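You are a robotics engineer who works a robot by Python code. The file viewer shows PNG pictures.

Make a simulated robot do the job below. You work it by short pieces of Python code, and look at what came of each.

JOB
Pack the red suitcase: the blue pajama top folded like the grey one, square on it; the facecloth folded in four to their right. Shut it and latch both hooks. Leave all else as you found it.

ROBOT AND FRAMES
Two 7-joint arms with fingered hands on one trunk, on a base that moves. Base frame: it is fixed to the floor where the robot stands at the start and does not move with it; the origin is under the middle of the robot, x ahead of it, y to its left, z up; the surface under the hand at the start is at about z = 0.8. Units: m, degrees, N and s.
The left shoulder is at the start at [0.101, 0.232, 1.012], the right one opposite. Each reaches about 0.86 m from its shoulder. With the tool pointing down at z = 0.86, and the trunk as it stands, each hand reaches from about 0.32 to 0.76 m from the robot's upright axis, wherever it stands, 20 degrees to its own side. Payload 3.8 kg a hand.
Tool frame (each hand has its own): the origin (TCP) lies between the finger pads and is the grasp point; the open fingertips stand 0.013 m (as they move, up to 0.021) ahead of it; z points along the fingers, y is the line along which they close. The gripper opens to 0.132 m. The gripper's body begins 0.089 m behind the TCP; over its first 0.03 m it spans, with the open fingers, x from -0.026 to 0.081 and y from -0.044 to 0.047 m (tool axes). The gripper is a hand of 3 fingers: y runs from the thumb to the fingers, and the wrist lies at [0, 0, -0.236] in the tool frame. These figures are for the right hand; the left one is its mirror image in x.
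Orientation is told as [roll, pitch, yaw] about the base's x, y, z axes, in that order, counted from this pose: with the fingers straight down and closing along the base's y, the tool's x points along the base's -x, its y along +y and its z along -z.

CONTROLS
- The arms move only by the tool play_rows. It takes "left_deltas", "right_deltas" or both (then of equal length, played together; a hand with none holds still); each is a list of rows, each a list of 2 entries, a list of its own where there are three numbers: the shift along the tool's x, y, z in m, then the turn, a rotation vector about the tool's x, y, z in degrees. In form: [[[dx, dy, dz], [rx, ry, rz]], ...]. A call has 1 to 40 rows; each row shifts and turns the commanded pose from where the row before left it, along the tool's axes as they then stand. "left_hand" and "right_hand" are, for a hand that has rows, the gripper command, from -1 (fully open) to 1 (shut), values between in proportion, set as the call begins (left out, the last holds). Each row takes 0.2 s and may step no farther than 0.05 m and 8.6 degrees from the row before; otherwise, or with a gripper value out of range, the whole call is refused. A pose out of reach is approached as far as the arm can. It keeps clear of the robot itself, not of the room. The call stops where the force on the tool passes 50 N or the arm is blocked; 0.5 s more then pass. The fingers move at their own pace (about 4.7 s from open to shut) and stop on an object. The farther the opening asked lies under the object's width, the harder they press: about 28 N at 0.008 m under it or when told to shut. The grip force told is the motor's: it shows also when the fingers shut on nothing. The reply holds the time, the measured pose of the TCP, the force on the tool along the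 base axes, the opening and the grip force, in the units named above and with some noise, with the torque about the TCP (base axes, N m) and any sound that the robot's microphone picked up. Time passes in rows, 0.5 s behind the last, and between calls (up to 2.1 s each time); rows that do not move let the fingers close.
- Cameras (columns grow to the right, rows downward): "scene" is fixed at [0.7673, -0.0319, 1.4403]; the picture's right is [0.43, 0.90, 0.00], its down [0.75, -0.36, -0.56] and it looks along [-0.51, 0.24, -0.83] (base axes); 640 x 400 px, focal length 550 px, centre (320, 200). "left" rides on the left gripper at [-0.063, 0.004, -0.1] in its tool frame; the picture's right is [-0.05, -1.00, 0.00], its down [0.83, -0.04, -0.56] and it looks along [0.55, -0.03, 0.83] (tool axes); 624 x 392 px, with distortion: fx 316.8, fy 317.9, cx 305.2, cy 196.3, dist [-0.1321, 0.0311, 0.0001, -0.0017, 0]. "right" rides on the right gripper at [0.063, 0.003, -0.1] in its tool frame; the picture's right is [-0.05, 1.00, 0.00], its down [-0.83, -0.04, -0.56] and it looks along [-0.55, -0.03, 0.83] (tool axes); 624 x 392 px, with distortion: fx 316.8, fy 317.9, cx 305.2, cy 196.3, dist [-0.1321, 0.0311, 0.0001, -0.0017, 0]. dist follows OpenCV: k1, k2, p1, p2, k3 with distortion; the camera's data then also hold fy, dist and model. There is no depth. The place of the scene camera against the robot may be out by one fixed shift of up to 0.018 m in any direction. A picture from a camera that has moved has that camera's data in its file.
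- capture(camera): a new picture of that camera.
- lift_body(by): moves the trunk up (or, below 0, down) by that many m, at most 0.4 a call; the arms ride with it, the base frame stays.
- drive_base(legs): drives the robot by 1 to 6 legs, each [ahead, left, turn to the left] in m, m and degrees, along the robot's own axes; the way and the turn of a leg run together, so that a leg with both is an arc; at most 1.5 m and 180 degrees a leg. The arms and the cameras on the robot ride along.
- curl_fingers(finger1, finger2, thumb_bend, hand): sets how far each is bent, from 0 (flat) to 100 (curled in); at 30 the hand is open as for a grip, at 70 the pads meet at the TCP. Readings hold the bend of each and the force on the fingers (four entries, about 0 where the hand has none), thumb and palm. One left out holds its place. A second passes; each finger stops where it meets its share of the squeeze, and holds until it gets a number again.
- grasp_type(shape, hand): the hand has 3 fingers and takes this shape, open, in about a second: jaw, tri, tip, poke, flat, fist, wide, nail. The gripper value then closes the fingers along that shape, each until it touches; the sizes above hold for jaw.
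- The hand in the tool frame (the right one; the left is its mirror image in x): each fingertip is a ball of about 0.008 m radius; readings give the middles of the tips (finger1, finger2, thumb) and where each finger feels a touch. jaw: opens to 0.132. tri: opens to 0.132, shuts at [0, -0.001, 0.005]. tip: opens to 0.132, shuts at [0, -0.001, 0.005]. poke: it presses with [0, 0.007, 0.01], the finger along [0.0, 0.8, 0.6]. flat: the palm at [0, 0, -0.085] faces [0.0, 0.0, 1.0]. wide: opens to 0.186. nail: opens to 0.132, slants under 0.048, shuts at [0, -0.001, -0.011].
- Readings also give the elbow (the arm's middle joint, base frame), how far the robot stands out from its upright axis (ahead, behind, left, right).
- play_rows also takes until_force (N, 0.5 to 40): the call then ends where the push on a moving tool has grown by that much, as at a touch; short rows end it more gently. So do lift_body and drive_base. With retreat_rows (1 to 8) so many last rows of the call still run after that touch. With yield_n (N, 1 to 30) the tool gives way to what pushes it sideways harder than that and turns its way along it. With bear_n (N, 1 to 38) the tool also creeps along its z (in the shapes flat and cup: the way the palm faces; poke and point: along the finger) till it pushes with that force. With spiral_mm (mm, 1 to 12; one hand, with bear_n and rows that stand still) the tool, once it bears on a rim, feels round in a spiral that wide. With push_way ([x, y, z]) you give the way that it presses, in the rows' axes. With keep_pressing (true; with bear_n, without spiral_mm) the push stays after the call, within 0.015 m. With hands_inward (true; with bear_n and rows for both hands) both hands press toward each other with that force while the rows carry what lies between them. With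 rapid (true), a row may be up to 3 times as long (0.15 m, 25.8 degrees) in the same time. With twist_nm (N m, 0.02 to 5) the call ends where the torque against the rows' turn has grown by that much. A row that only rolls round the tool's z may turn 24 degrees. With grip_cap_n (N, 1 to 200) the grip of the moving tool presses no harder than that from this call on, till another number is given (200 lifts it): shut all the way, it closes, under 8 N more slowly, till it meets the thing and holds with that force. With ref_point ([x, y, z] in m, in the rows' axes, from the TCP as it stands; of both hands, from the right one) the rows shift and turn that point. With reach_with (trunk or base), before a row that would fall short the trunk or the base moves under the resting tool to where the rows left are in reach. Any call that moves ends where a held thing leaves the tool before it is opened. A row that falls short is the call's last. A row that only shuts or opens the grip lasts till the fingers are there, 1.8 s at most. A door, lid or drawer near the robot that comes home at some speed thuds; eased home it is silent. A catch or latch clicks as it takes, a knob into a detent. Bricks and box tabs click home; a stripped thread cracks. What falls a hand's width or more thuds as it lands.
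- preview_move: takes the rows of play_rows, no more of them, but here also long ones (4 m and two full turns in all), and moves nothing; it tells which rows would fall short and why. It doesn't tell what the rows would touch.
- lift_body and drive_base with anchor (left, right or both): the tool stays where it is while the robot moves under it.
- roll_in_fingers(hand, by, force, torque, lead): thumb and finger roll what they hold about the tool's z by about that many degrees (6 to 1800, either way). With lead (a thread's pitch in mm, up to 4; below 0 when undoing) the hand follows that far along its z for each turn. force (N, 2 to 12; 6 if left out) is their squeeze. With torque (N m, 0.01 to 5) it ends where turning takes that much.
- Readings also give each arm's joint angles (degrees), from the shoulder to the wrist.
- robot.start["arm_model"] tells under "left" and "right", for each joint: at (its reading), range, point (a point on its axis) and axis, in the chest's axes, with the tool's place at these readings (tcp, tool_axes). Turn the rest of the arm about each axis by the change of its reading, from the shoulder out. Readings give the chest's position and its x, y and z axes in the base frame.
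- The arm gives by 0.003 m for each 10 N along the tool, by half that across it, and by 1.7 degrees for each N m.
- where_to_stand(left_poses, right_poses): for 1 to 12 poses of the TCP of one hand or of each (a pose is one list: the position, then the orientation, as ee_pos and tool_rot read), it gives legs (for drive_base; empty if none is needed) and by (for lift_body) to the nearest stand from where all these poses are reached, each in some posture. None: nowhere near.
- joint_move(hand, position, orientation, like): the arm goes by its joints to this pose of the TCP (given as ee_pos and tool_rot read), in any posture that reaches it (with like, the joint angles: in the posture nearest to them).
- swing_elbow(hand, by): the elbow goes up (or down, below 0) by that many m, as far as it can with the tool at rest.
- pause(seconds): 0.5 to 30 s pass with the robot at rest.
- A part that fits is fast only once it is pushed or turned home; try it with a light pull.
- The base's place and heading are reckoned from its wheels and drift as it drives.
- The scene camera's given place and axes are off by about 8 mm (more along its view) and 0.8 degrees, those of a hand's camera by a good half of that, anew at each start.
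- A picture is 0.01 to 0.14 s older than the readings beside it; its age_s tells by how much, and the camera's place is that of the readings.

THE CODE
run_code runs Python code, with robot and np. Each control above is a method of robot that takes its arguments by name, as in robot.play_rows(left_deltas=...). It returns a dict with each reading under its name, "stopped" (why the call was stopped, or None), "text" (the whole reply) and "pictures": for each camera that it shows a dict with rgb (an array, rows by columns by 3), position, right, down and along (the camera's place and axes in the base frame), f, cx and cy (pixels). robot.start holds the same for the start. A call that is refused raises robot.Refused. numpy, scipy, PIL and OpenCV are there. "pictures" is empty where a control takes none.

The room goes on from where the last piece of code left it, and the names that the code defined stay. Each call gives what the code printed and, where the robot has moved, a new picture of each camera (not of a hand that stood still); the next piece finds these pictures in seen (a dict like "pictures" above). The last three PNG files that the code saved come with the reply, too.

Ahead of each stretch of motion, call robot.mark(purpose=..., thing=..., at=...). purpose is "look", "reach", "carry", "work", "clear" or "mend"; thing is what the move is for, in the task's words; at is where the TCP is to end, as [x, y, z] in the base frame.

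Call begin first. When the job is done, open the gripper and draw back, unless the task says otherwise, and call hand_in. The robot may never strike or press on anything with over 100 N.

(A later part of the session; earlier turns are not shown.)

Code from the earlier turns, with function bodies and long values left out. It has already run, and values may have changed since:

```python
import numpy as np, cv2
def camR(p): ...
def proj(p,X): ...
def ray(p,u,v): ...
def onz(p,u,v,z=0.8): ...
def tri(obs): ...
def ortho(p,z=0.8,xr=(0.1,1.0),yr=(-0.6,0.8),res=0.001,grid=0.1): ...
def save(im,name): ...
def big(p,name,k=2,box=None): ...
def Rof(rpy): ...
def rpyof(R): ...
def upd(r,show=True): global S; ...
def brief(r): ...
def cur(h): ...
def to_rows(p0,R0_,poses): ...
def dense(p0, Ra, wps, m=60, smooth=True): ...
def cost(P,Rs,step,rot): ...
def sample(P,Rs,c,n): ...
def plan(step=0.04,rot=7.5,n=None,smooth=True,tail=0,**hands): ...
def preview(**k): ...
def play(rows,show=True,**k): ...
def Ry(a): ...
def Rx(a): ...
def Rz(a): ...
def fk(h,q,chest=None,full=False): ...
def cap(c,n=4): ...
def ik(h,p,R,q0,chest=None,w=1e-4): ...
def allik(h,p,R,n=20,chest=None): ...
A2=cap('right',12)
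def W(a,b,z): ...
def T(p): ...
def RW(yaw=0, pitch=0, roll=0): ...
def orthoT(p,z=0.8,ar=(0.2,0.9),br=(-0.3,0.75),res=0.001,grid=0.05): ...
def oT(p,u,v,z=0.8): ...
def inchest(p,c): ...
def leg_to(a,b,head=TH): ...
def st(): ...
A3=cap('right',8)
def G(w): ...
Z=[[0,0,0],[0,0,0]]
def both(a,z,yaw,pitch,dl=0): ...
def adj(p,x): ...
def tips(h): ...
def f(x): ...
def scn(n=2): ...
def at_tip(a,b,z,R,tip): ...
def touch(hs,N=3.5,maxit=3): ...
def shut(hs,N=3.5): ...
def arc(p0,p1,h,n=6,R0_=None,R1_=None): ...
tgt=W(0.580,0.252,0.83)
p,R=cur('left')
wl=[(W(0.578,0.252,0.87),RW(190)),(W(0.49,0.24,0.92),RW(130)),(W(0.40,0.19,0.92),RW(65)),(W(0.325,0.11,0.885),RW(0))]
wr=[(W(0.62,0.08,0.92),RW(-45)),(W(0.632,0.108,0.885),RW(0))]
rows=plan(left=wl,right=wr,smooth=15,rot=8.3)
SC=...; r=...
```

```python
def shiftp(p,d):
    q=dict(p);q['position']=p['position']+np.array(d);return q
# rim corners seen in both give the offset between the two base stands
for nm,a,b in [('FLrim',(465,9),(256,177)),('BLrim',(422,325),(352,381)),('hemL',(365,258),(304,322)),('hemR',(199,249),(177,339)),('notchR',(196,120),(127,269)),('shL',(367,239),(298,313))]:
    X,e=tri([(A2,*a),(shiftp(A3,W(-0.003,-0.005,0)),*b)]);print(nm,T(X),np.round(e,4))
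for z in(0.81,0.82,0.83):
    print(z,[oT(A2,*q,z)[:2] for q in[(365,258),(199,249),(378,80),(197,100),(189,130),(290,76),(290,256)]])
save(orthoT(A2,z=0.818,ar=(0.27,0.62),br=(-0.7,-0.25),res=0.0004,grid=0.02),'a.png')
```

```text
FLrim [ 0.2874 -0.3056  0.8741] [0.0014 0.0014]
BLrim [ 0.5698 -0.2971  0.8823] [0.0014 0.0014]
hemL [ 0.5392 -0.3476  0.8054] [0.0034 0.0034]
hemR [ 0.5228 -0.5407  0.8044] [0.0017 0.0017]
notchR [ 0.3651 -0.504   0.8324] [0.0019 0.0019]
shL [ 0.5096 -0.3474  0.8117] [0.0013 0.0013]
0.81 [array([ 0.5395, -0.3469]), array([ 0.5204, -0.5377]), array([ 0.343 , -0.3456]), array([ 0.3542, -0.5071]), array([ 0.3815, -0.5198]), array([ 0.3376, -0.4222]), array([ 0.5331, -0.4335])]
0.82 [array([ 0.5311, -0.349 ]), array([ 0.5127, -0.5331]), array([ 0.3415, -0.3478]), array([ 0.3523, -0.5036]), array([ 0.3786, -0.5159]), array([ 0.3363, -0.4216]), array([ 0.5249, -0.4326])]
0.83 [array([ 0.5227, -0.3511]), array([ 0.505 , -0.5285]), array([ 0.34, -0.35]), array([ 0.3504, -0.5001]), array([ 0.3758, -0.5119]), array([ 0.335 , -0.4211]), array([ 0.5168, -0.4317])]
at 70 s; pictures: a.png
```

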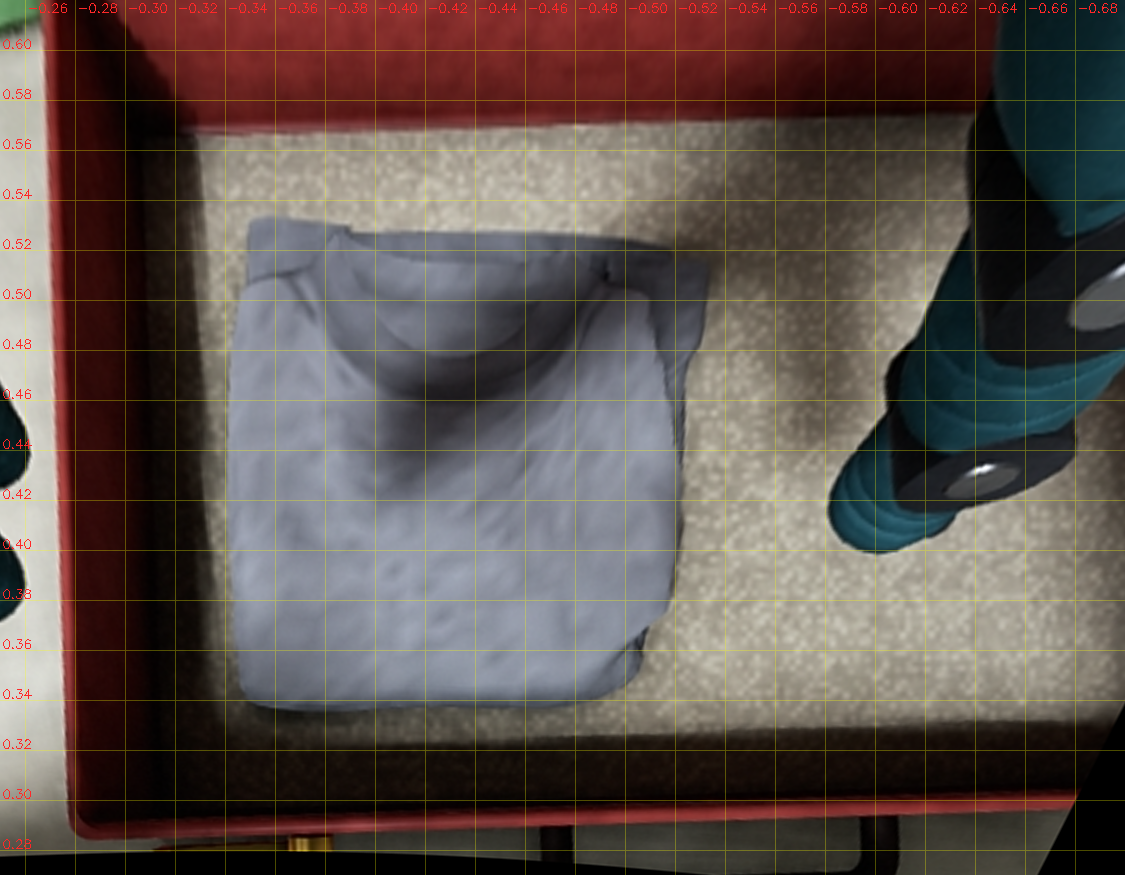

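```python
wl=[(W(0.320,0.099,0.85),RW(0)),(W(0.319,0.098,0.8175),RW(0))]
wr=[(W(0.60,0.100,0.85),RW(0)),(W(0.597,0.099,0.8158),RW(0))]
r=play(plan(left=wl,right=wr,step=0.02,smooth=8),show=False,left_hand=G(0.017),right_hand=G(0.017));st()
touch(['left','right']);st()
```

```text
base [0.0246 0.2406] 0.0 chest [0.0504 0.2415 1.1177]
left [0.3195 0.0979 0.8177] [-0.2  0.1  0.3] F [-0.3 -0.5  0.5] w 0.0169
right [0.5966 0.0986 0.816 ] [ 0.1 -0.3  0.2] F [-0.2 -0.2  0.4] w 0.0155
base [0.0246 0.2406] 0.0 chest [0.0501 0.2416 1.1178]
left [0.3195 0.0981 0.816 ] [-0.1  0.1  0.2] F [0.1 0.  3.2] w 0.0175
right [0.5972 0.0992 0.8145] [ 0.2 -0.3  0.2] F [-0.  -0.3  3.8] w 0.0164
at 72 s; pictures: scene, right, left
```

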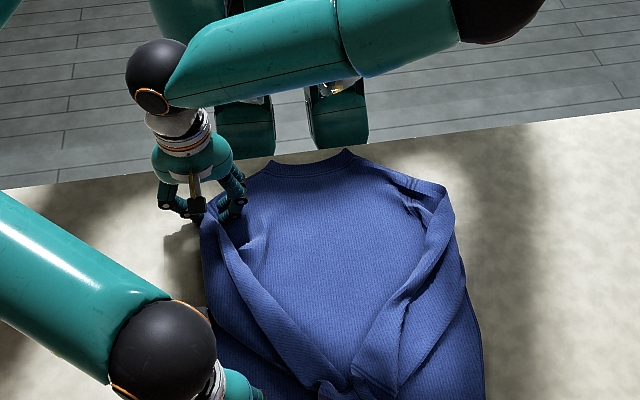

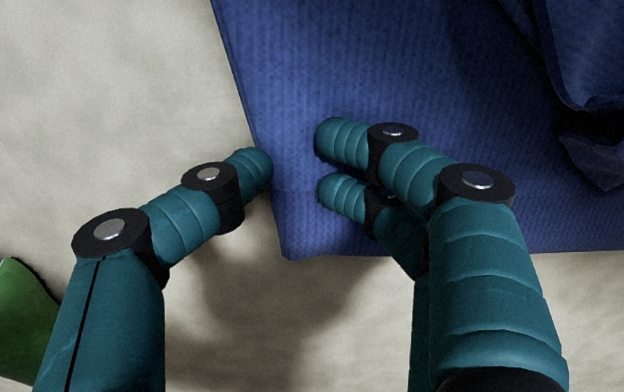

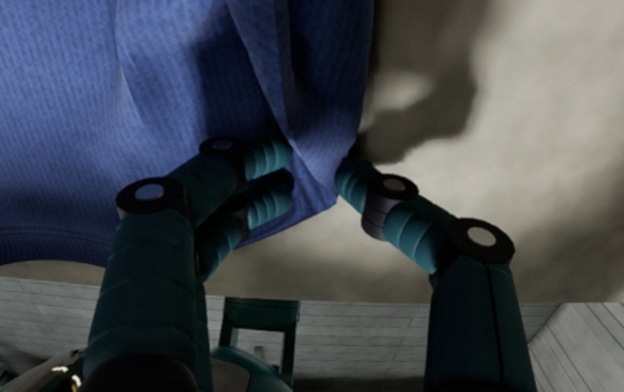

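```python
A=cap('right',3);B=cap('left',3)
def drawpts(p,pts,name,k=4,box=None,rad=0.008):
    im=cv2.resize(p['rgb'],None,fx=k,fy=k,interpolation=cv2.INTER_CUBIC)
    for X in pts:
        uv=proj(p,X);d=np.linalg.norm(X-p['position'])
        c=tuple(int(x) for x in (uv+0.5)*k);cv2.circle(im,c,int(k*p['f']*rad/d),(255,255,0),1);cv2.circle(im,c,2,(255,0,0),-1)
    if box: im=im[box[1]*k:box[3]*k,box[0]*k:box[2]*k]
    save(im,name)
drawpts(A,tips('right'),'a.png',5,(190,90,420,280));drawpts(B,tips('left'),'b.png',5,(200,90,430,280))
```

```text
at 72 s; pictures: a.png, b.png
```

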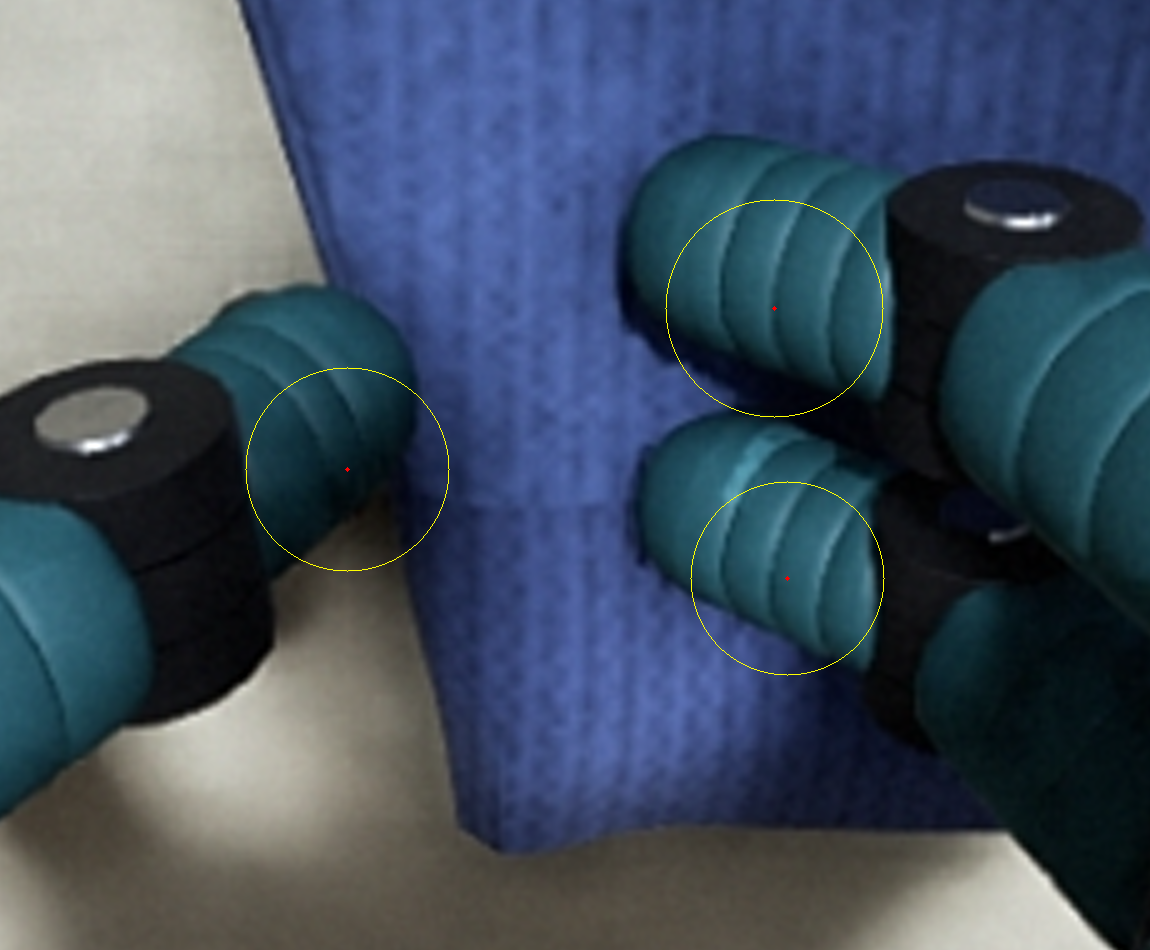

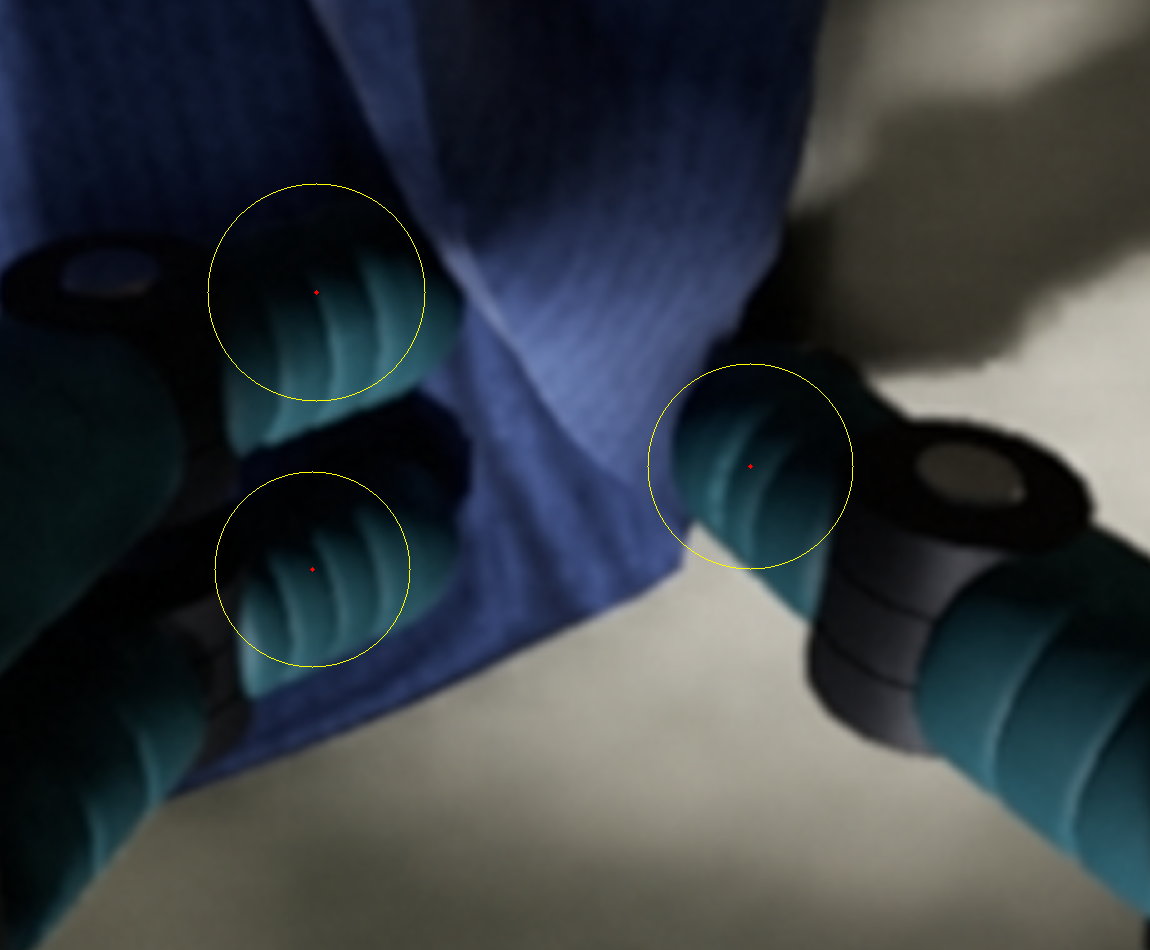

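```python
OFF={'right':(0.0035,0.0058),'left':(-0.0027,0.0008)}
def fixc(p,h):
    q=dict(p);q['position']=p['position']+OFF[h][0]*p['right']+OFF[h][1]*p['down'];return q
def hc(h,n=3): return fixc(cap(h,n),h)
robot.mark(purpose='work',thing='fold the right side of the blue pajama top in',at=W(0.597,0.17,0.832).tolist())
rows=plan(left=[(cur('left')[0]+W(0,0.008,0),cur('left')[1])],right=[(cur('right')[0]+W(0,0.008,0),cur('right')[1])],n=4,tail=2)
r=play(rows,show=False,bear_n=3.5,left_hand=1,right_hand=1);st();print(r['left_fingertips'],r['right_fingertips'],r['left_gripper_force'],r['right_gripper_force'])
```

```text
base [0.0246 0.2407] 0.0 chest [0.0504 0.2417 1.1176]
left [0.3187 0.1059 0.8161] [-0.2  0.1  0.2] F [-0.  -0.2  3.4] w 0.0
right [0.597  0.1065 0.8149] [-0.2 -0.2  0.2] F [ 0.1 -0.1  0.1] w 0.0
[[-0.0123, 0.0031, 0.0053], [0.0126, 0.0042, 0.0062], [0.0001, -0.0073, 0.0047]] [[0.0117, -0.0029, 0.0006], [-0.0122, -0.006, 0.0], [0.0, 0.0082, -0.0004]] 27.7 28.3
at 74 s; pictures: scene, right, left
```

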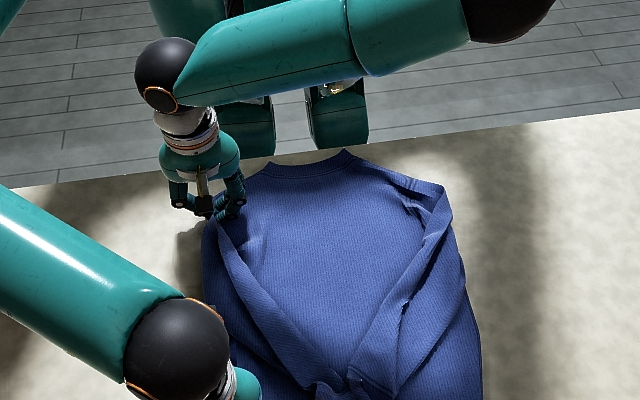

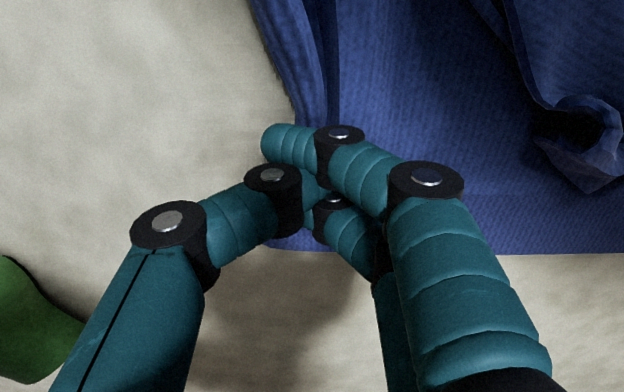

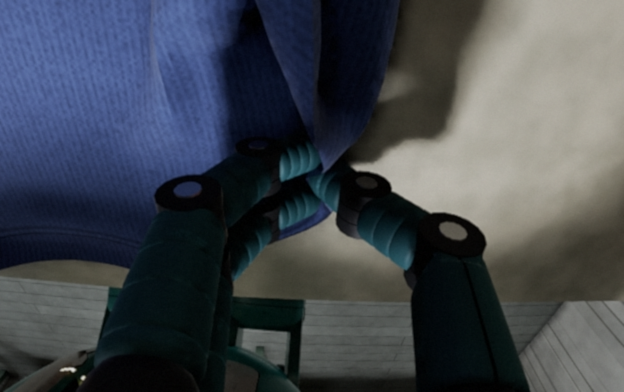

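```python
wl=[(W(0.319,0.110,0.83),RW(0)),(W(0.319,0.128,0.846),RW(0))]
wr=[(W(0.597,0.110,0.828),RW(0)),(W(0.597,0.126,0.842),RW(0))]
r=play(plan(left=wl,right=wr,step=0.012,smooth=3),show=False);st();print(r['left_fingertips'],r['right_fingertips'])
```

```text
base [0.0246 0.2407] 0.0 chest [0.0505 0.2414 1.1177]
left [0.3193 0.1279 0.8447] [0.3 0.  0.1] F [-0.  -0.9 -0.2] w 0.0
right [0.5972 0.1257 0.8422] [-0.2 -0.2  0.2] F [ 0.1 -0.2  0. ] w 0.0
[[-0.0123, 0.0031, 0.0053], [0.0112, 0.003, 0.0066], [0.0001, -0.0073, 0.0047]] [[0.0116, -0.0026, 0.0023], [-0.0125, -0.0039, 0.0021], [0.0002, 0.0054, -0.0015]]
at 78 s; pictures: scene, right, left
```

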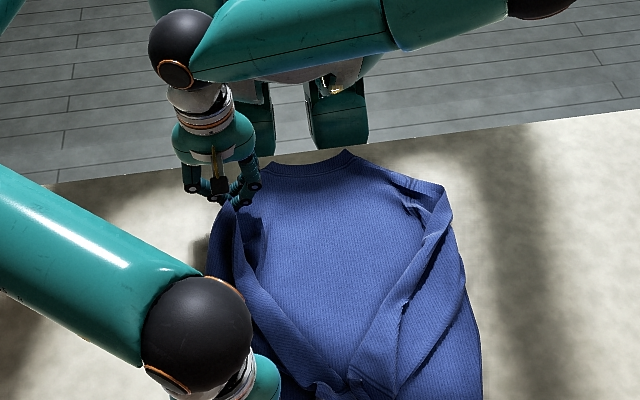

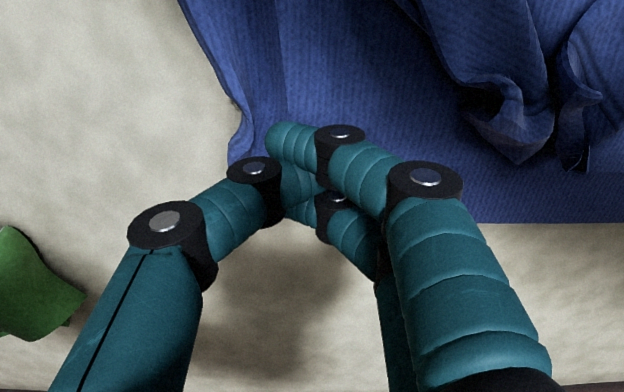

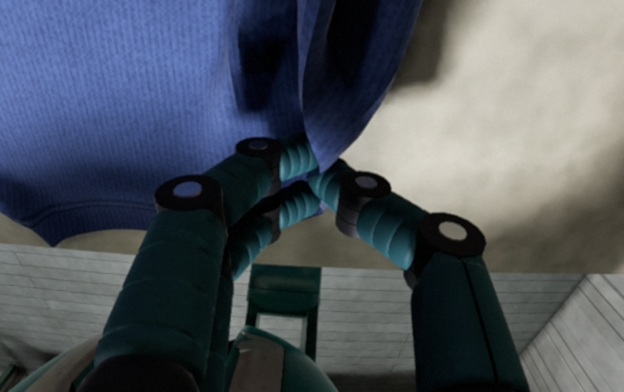

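```python
A=hc('right')
save(orthoT(A,z=0.804,ar=(0.52,0.70),br=(0.04,0.26),res=0.00025,grid=0.02),'a.png')
```

```text
at 80 s; pictures: a.png
```

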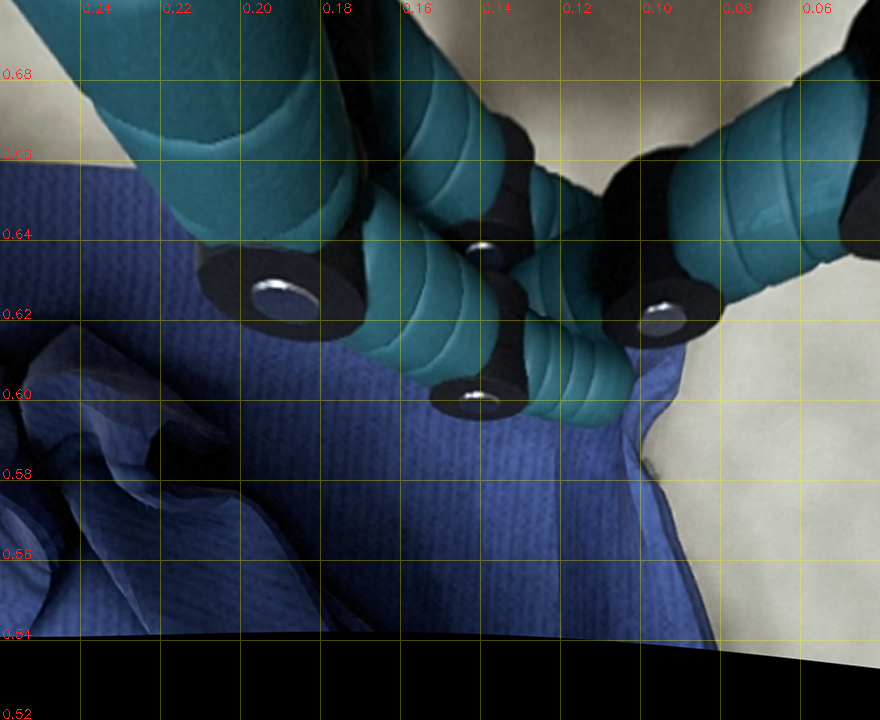

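```python
robot.mark(purpose='mend',thing='right side edge of the blue pajama top',at=W(0.606,0.105,0.815).tolist())
wr=[(W(0.603,0.112,0.84),RW(-65)),(W(0.606,0.105,0.828),RW(-90)),(W(0.606,0.105,0.8152),RW(-90))]
r=play(plan(right=wr,step=0.012,rot=8.3,smooth=2),show=False,right_hand=G(0.027));st()
touch(['right']);st()
```

```text
base [0.0246 0.2407] 0.0 chest [0.0498 0.2417 1.1185]
left [0.3192 0.128  0.8446] [0.3 0.  0.1] F [-0.1 -0.7 -0.3] w 0.0
right [0.6048 0.1058 0.8162] [  0.    0.3 -90.1] F [0.  0.  3.7] w 0.0265
base [0.0246 0.2407] 0.0 chest [0.0498 0.2417 1.1185]
left [0.3192 0.128  0.8446] [0.3 0.  0.1] F [-0.1 -0.7 -0.3] w 0.0
right [0.6048 0.1058 0.8162] [  0.    0.3 -90.1] F [0.  0.  3.7] w 0.0265
at 83 s; pictures: scene, right
```

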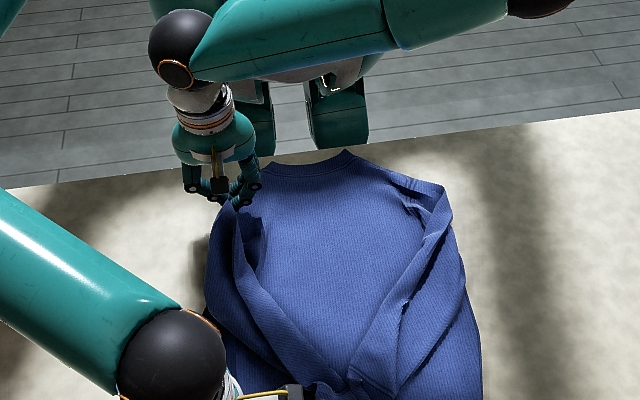

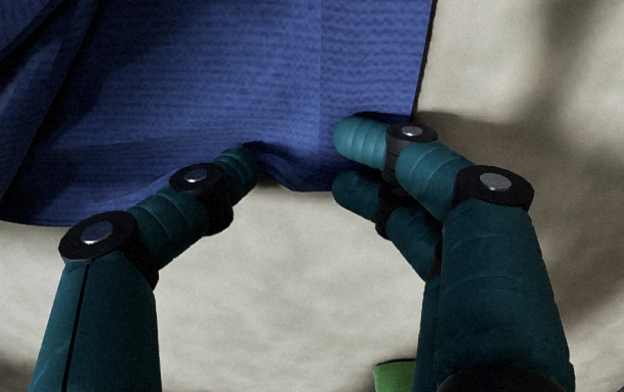

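```python
wr=[(W(0.605,0.107,0.821),RW(-90)),(W(0.605,0.112,0.821),RW(-90)),(W(0.605,0.112,0.8155),RW(-90))]
r=play(plan(right=wr,step=0.006,smooth=0),show=False)
touch(['right']);r=shut(['right']);st();print(r['right_fingertips'])
```

```text
base [0.0246 0.2406] 0.0 chest [0.05   0.2416 1.1184]
left [0.3193 0.128  0.8446] [0.3 0.  0.1] F [ 0.  -0.5 -0.3] w 0.0
right [0.6058 0.1115 0.8162] [ -0.1  -0.1 -90.3] F [ 0.  -0.1  3.7] w 0.0
[[0.0123, 0.0017, 0.0043], [-0.012, 0.005, 0.0045], [0.0003, -0.0093, 0.0028]]
at 89 s; pictures: scene, right
```

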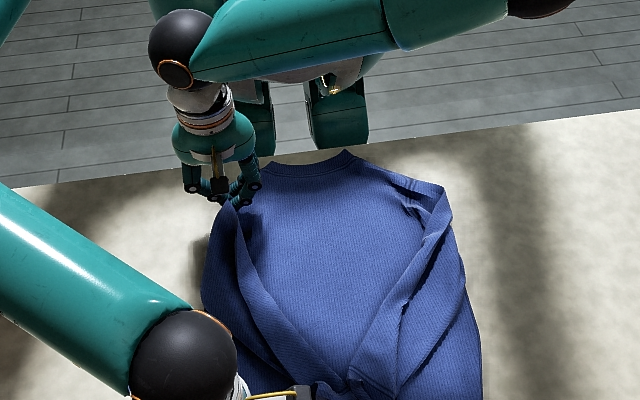

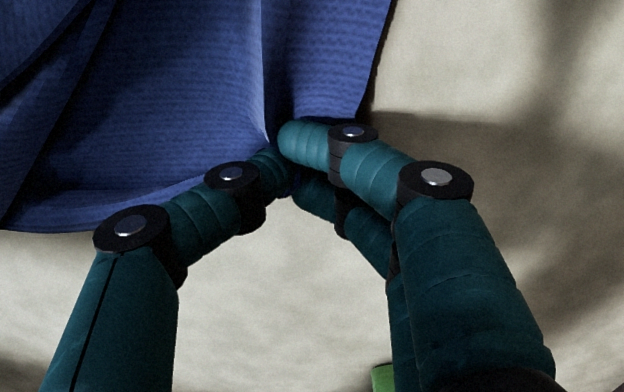

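```python
robot.mark(purpose='work',thing='fold the right side of the blue pajama top in',at=W(0.61,0.175,0.835).tolist())
wl=[(W(0.319,0.132,0.849),RW(0,0,-3)),(W(0.318,0.16,0.856),RW(0,0,-15)),(W(0.317,0.192,0.84),RW(0,0,-30))]
wr=[(W(0.607,0.122,0.843),RW(-90,0,-3)),(W(0.609,0.148,0.852),RW(-90,0,-15)),(W(0.61,0.178,0.836),RW(-90,0,-30))]
r=play(plan(left=wl,right=wr,step=0.012,smooth=3),show=False);st();print(r['left_fingertips'],r['right_fingertips'])
SC=scn();save(orthoT(SC,z=0.81,ar=(0.22,0.64),br=(-0.02,0.52),res=0.0005,grid=0.02),'c.png')
```

```text
base [0.0246 0.2407] 0.0 chest [0.0508 0.2413 1.1167]
left [0.3169 0.192  0.8395] [-30.    0.   -0.4] F [-0.2 -1.  -0.3] w 0.0
right [0.6092 0.1781 0.8357] [ -0.  -30.2 -90. ] F [-0.5 -0.  -0.1] w 0.0
[[-0.0123, 0.0031, 0.0053], [0.0113, 0.0036, 0.0051], [0.0001, -0.0073, 0.0047]] [[0.0123, 0.0017, 0.0043], [-0.012, 0.005, 0.0045], [0.0002, -0.0084, 0.0029]]
at 91 s; pictures: scene, right, left, c.png
```

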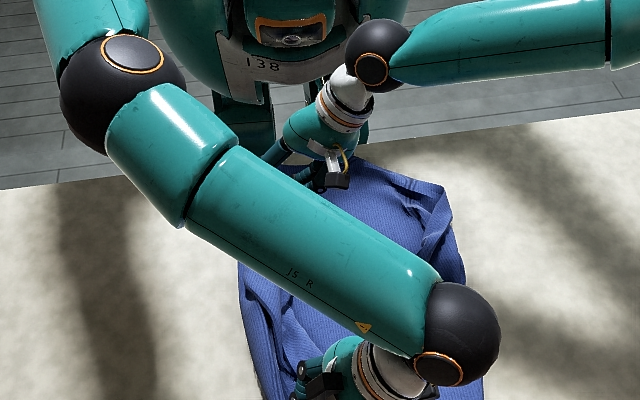

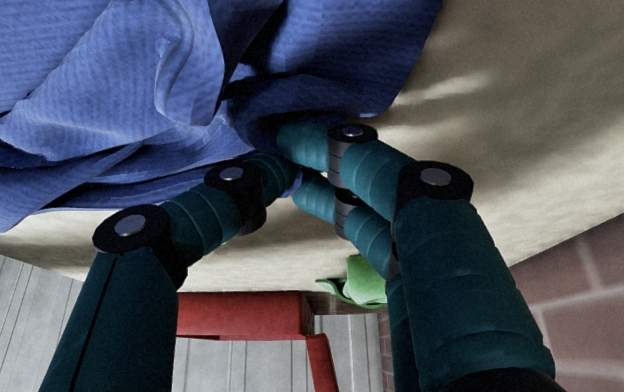

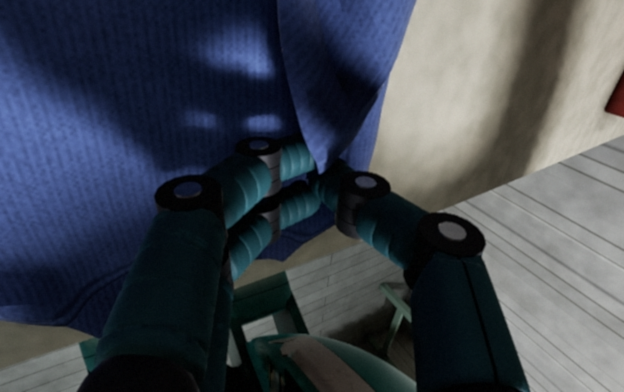

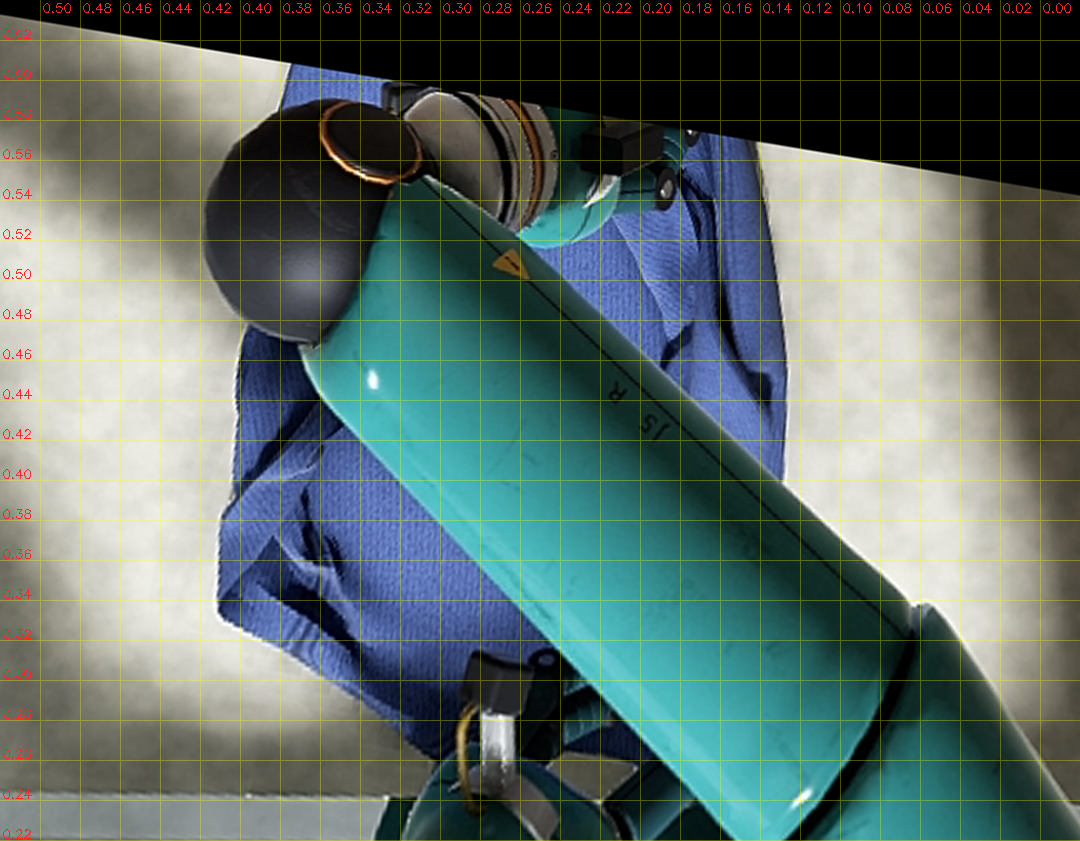

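```python
A=hc('right');B=hc('left')
def gam(im,g=0.7): return (255*(im/255.)**g).astype(np.uint8)
big(gam(A['rgb']),'a.png',3,(0,0,460,270));big(gam(SC['rgb']),'b.png',6,(220,240,380,400))
save(gam(orthoT(B,z=0.808,ar=(0.2,0.42),br=(0.08,0.34),res=0.0003,grid=0.02)),'c.png')
```

```text
at 92 s; pictures: a.png, b.png, c.png
```

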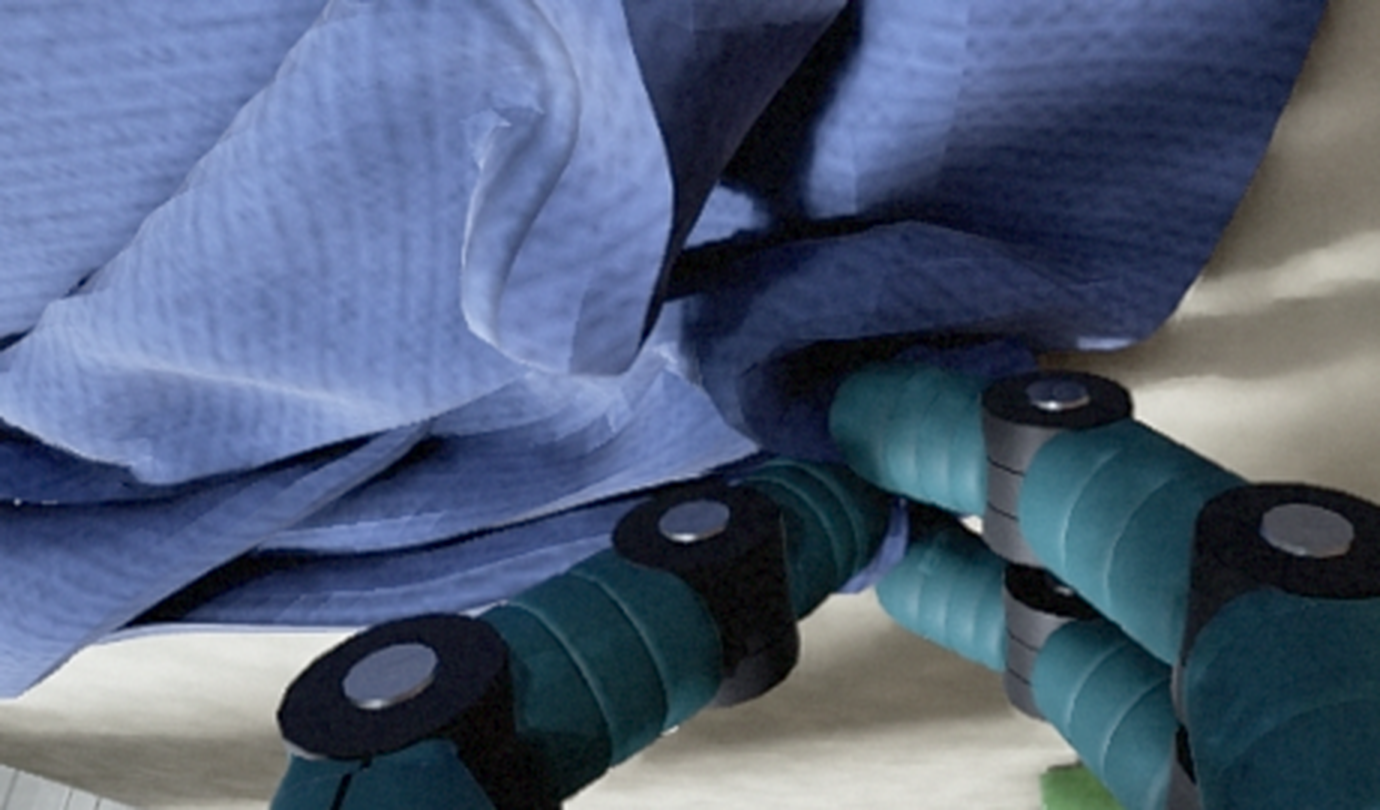

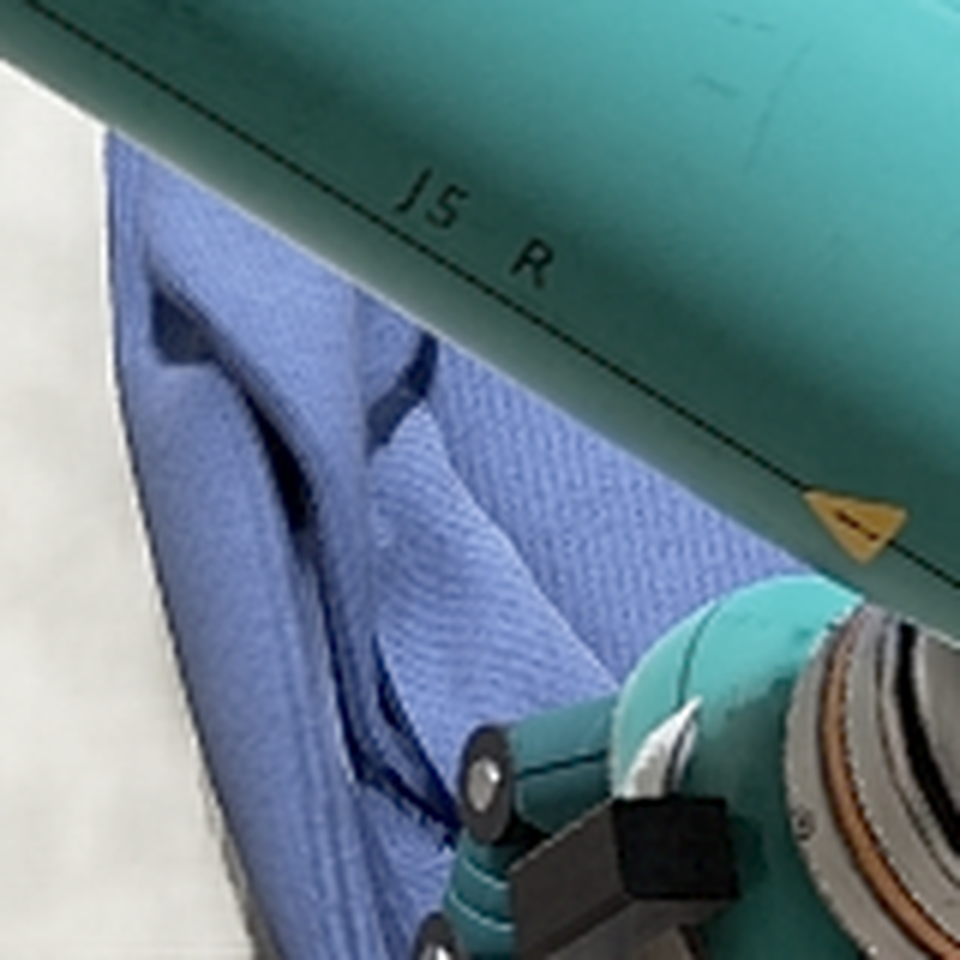

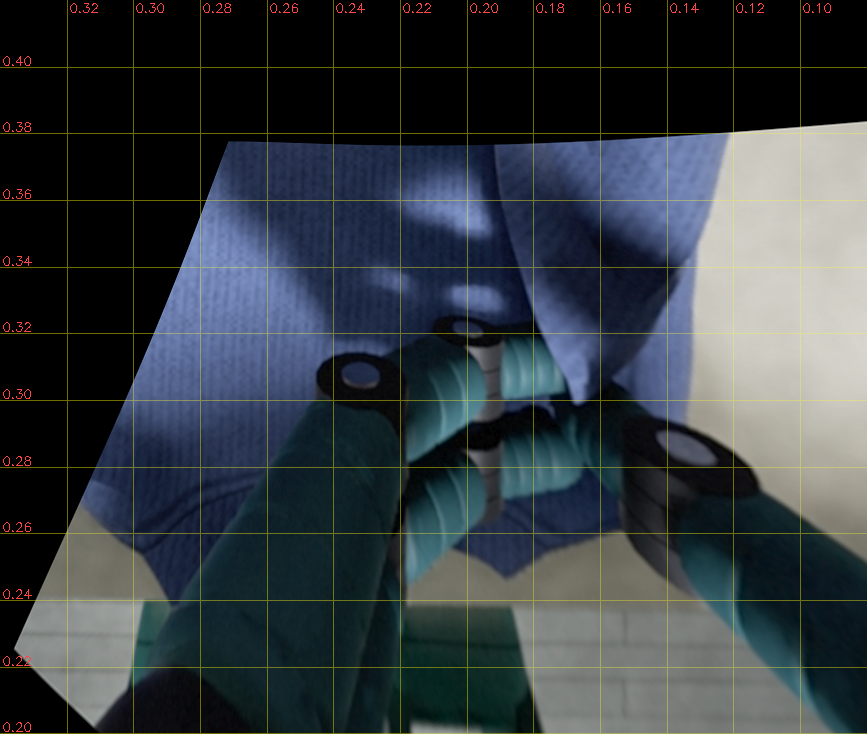

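```python
wl=[(W(0.314,0.21,0.843),RW(0,0,-30)),(W(0.313,0.228,0.838),RW(0,0,-30))]
wr=[(W(0.616,0.188,0.841),RW(-90,0,-30)),(W(0.620,0.197,0.837),RW(-90,0,-30))]
r=play(plan(left=wl,right=wr,step=0.012,smooth=3),show=False);st()
SC=scn();save(gam(orthoT(SC,z=0.81,ar=(0.22,0.64),br=(0.05,0.48),res=0.0005,grid=0.02)),'c.png')
B=hc('left');save(gam(orthoT(B,z=0.808,ar=(0.2,0.42),br=(0.08,0.34),res=0.0003,grid=0.02)),'b.png')
```

```text
base [0.0246 0.2406] 0.0 chest [0.0508 0.2416 1.1167]
left [0.3131 0.2282 0.8383] [-30.    0.    0.2] F [ 0.3 -1.2 -0.3] w 0.0
right [0.6198 0.1968 0.836 ] [  0.  -29.6 -89.9] F [-0.5 -0.   0.2] w 0.0
at 93 s; pictures: scene, right, left, c.png, b.png
```

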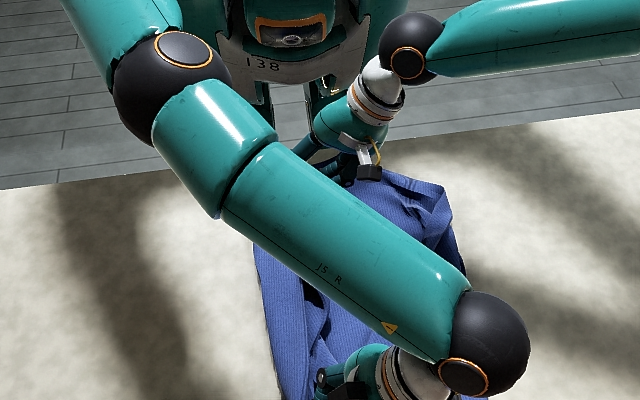

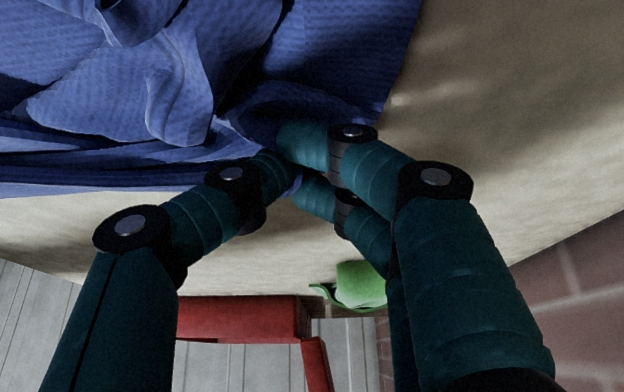

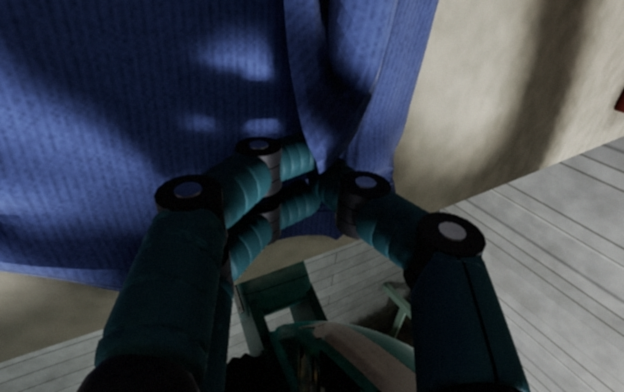

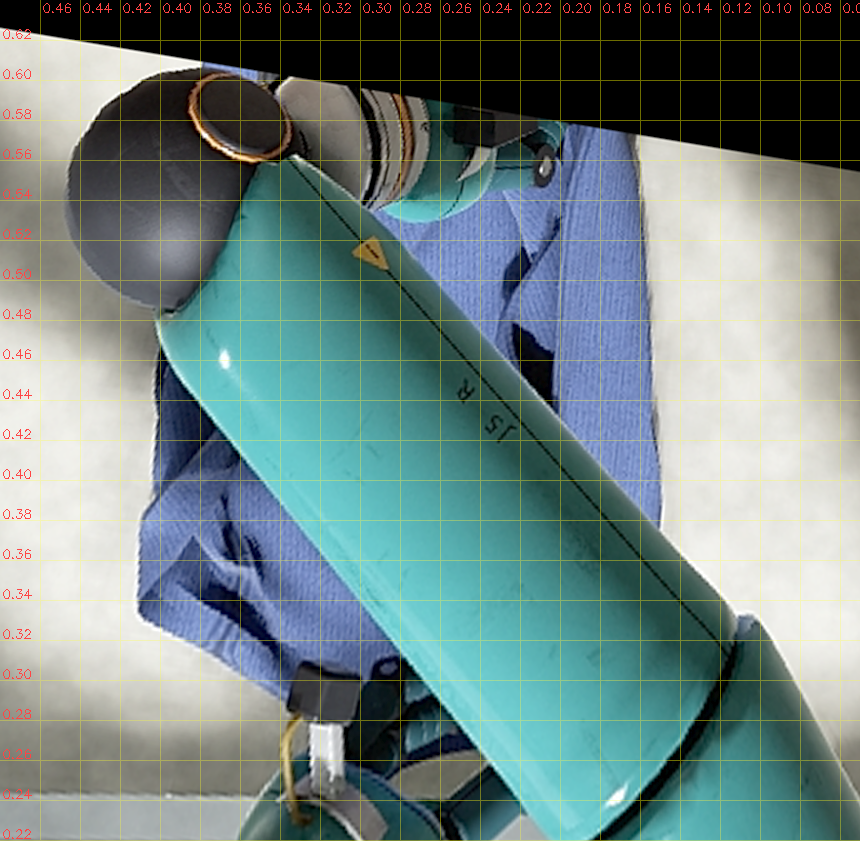

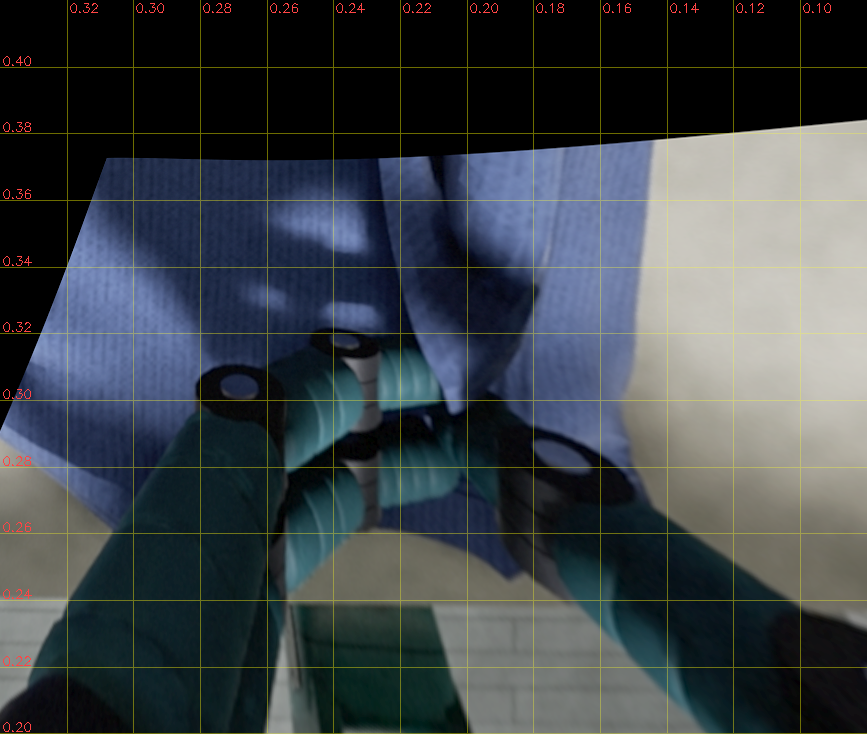

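```python
r=play(plan(left=[(W(0.313,0.228,0.835),RW(0,0,-30))],right=[(W(0.621,0.190,0.830),RW(-90,0,-30))],step=0.012),show=False)
robot.mark(purpose='clear',thing='right side of the blue pajama top',at=W(0.45,0.1,0.93).tolist())
r=upd(robot.play_rows(left_deltas=[Z],right_deltas=[Z],left_hand=G(0.022),right_hand=G(0.027)),False)
wl=[(W(0.313,0.25,0.85),RW(0,0,-25)),(W(0.33,0.30,0.90),RW(15,0,-15)),(W(0.42,0.44,0.93),RW(55)),(W(0.60,0.40,0.90),RW(90))]
wr=[(W(0.621,0.20,0.86),RW(-90,0,-25)),(W(0.58,0.15,0.91),RW(-80,0,-10)),(W(0.42,0.06,0.93),RW(-45))]
rows=plan(left=wl,right=wr,smooth=10);r=preview(**rows)
if 'every row' in r['text']:
    r=play(rows,left_hand=G(0.027),show=False);st()
    SC=scn();save(gam(orthoT(SC,z=0.81,ar=(0.22,0.64),br=(0.05,0.48),res=0.0005,grid=0.02)),'c.png')
    B=hc('left');save(gam(orthoT(B,z=0.804,ar=(0.42,0.72),br=(0.1,0.46),res=0.0004,grid=0.02)),'b.png')
```

```text
every row is in reach
left fingertips at the last pose, as now bent (base frame): [[0.671, 0.239, 0.895], [0.664, 0.215, 0.895], [0.706, 0.216, 0.896]]
right fingertips at the last pose, as now bent (base frame): [[0.428, -0.039, 0.927], [0.441, -0.059, 0.927], [0.407, -0.064, 0.929]]
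base [0.0246 0.2407] 0.0 chest [0.05   0.2421 1.1202]
left [0.3241 0.2815 0.8825] [-18.7   2.9   9.3] F [ 0.  -0.8 -0.2] w 0.0272
right [0.6126 0.1883 0.8716] [ -0.6 -21.5 -87.7] F [ 0.2 -0.2  0.1] w 0.0268
at 96 s; pictures: scene, right, left, c.png, b.png
```

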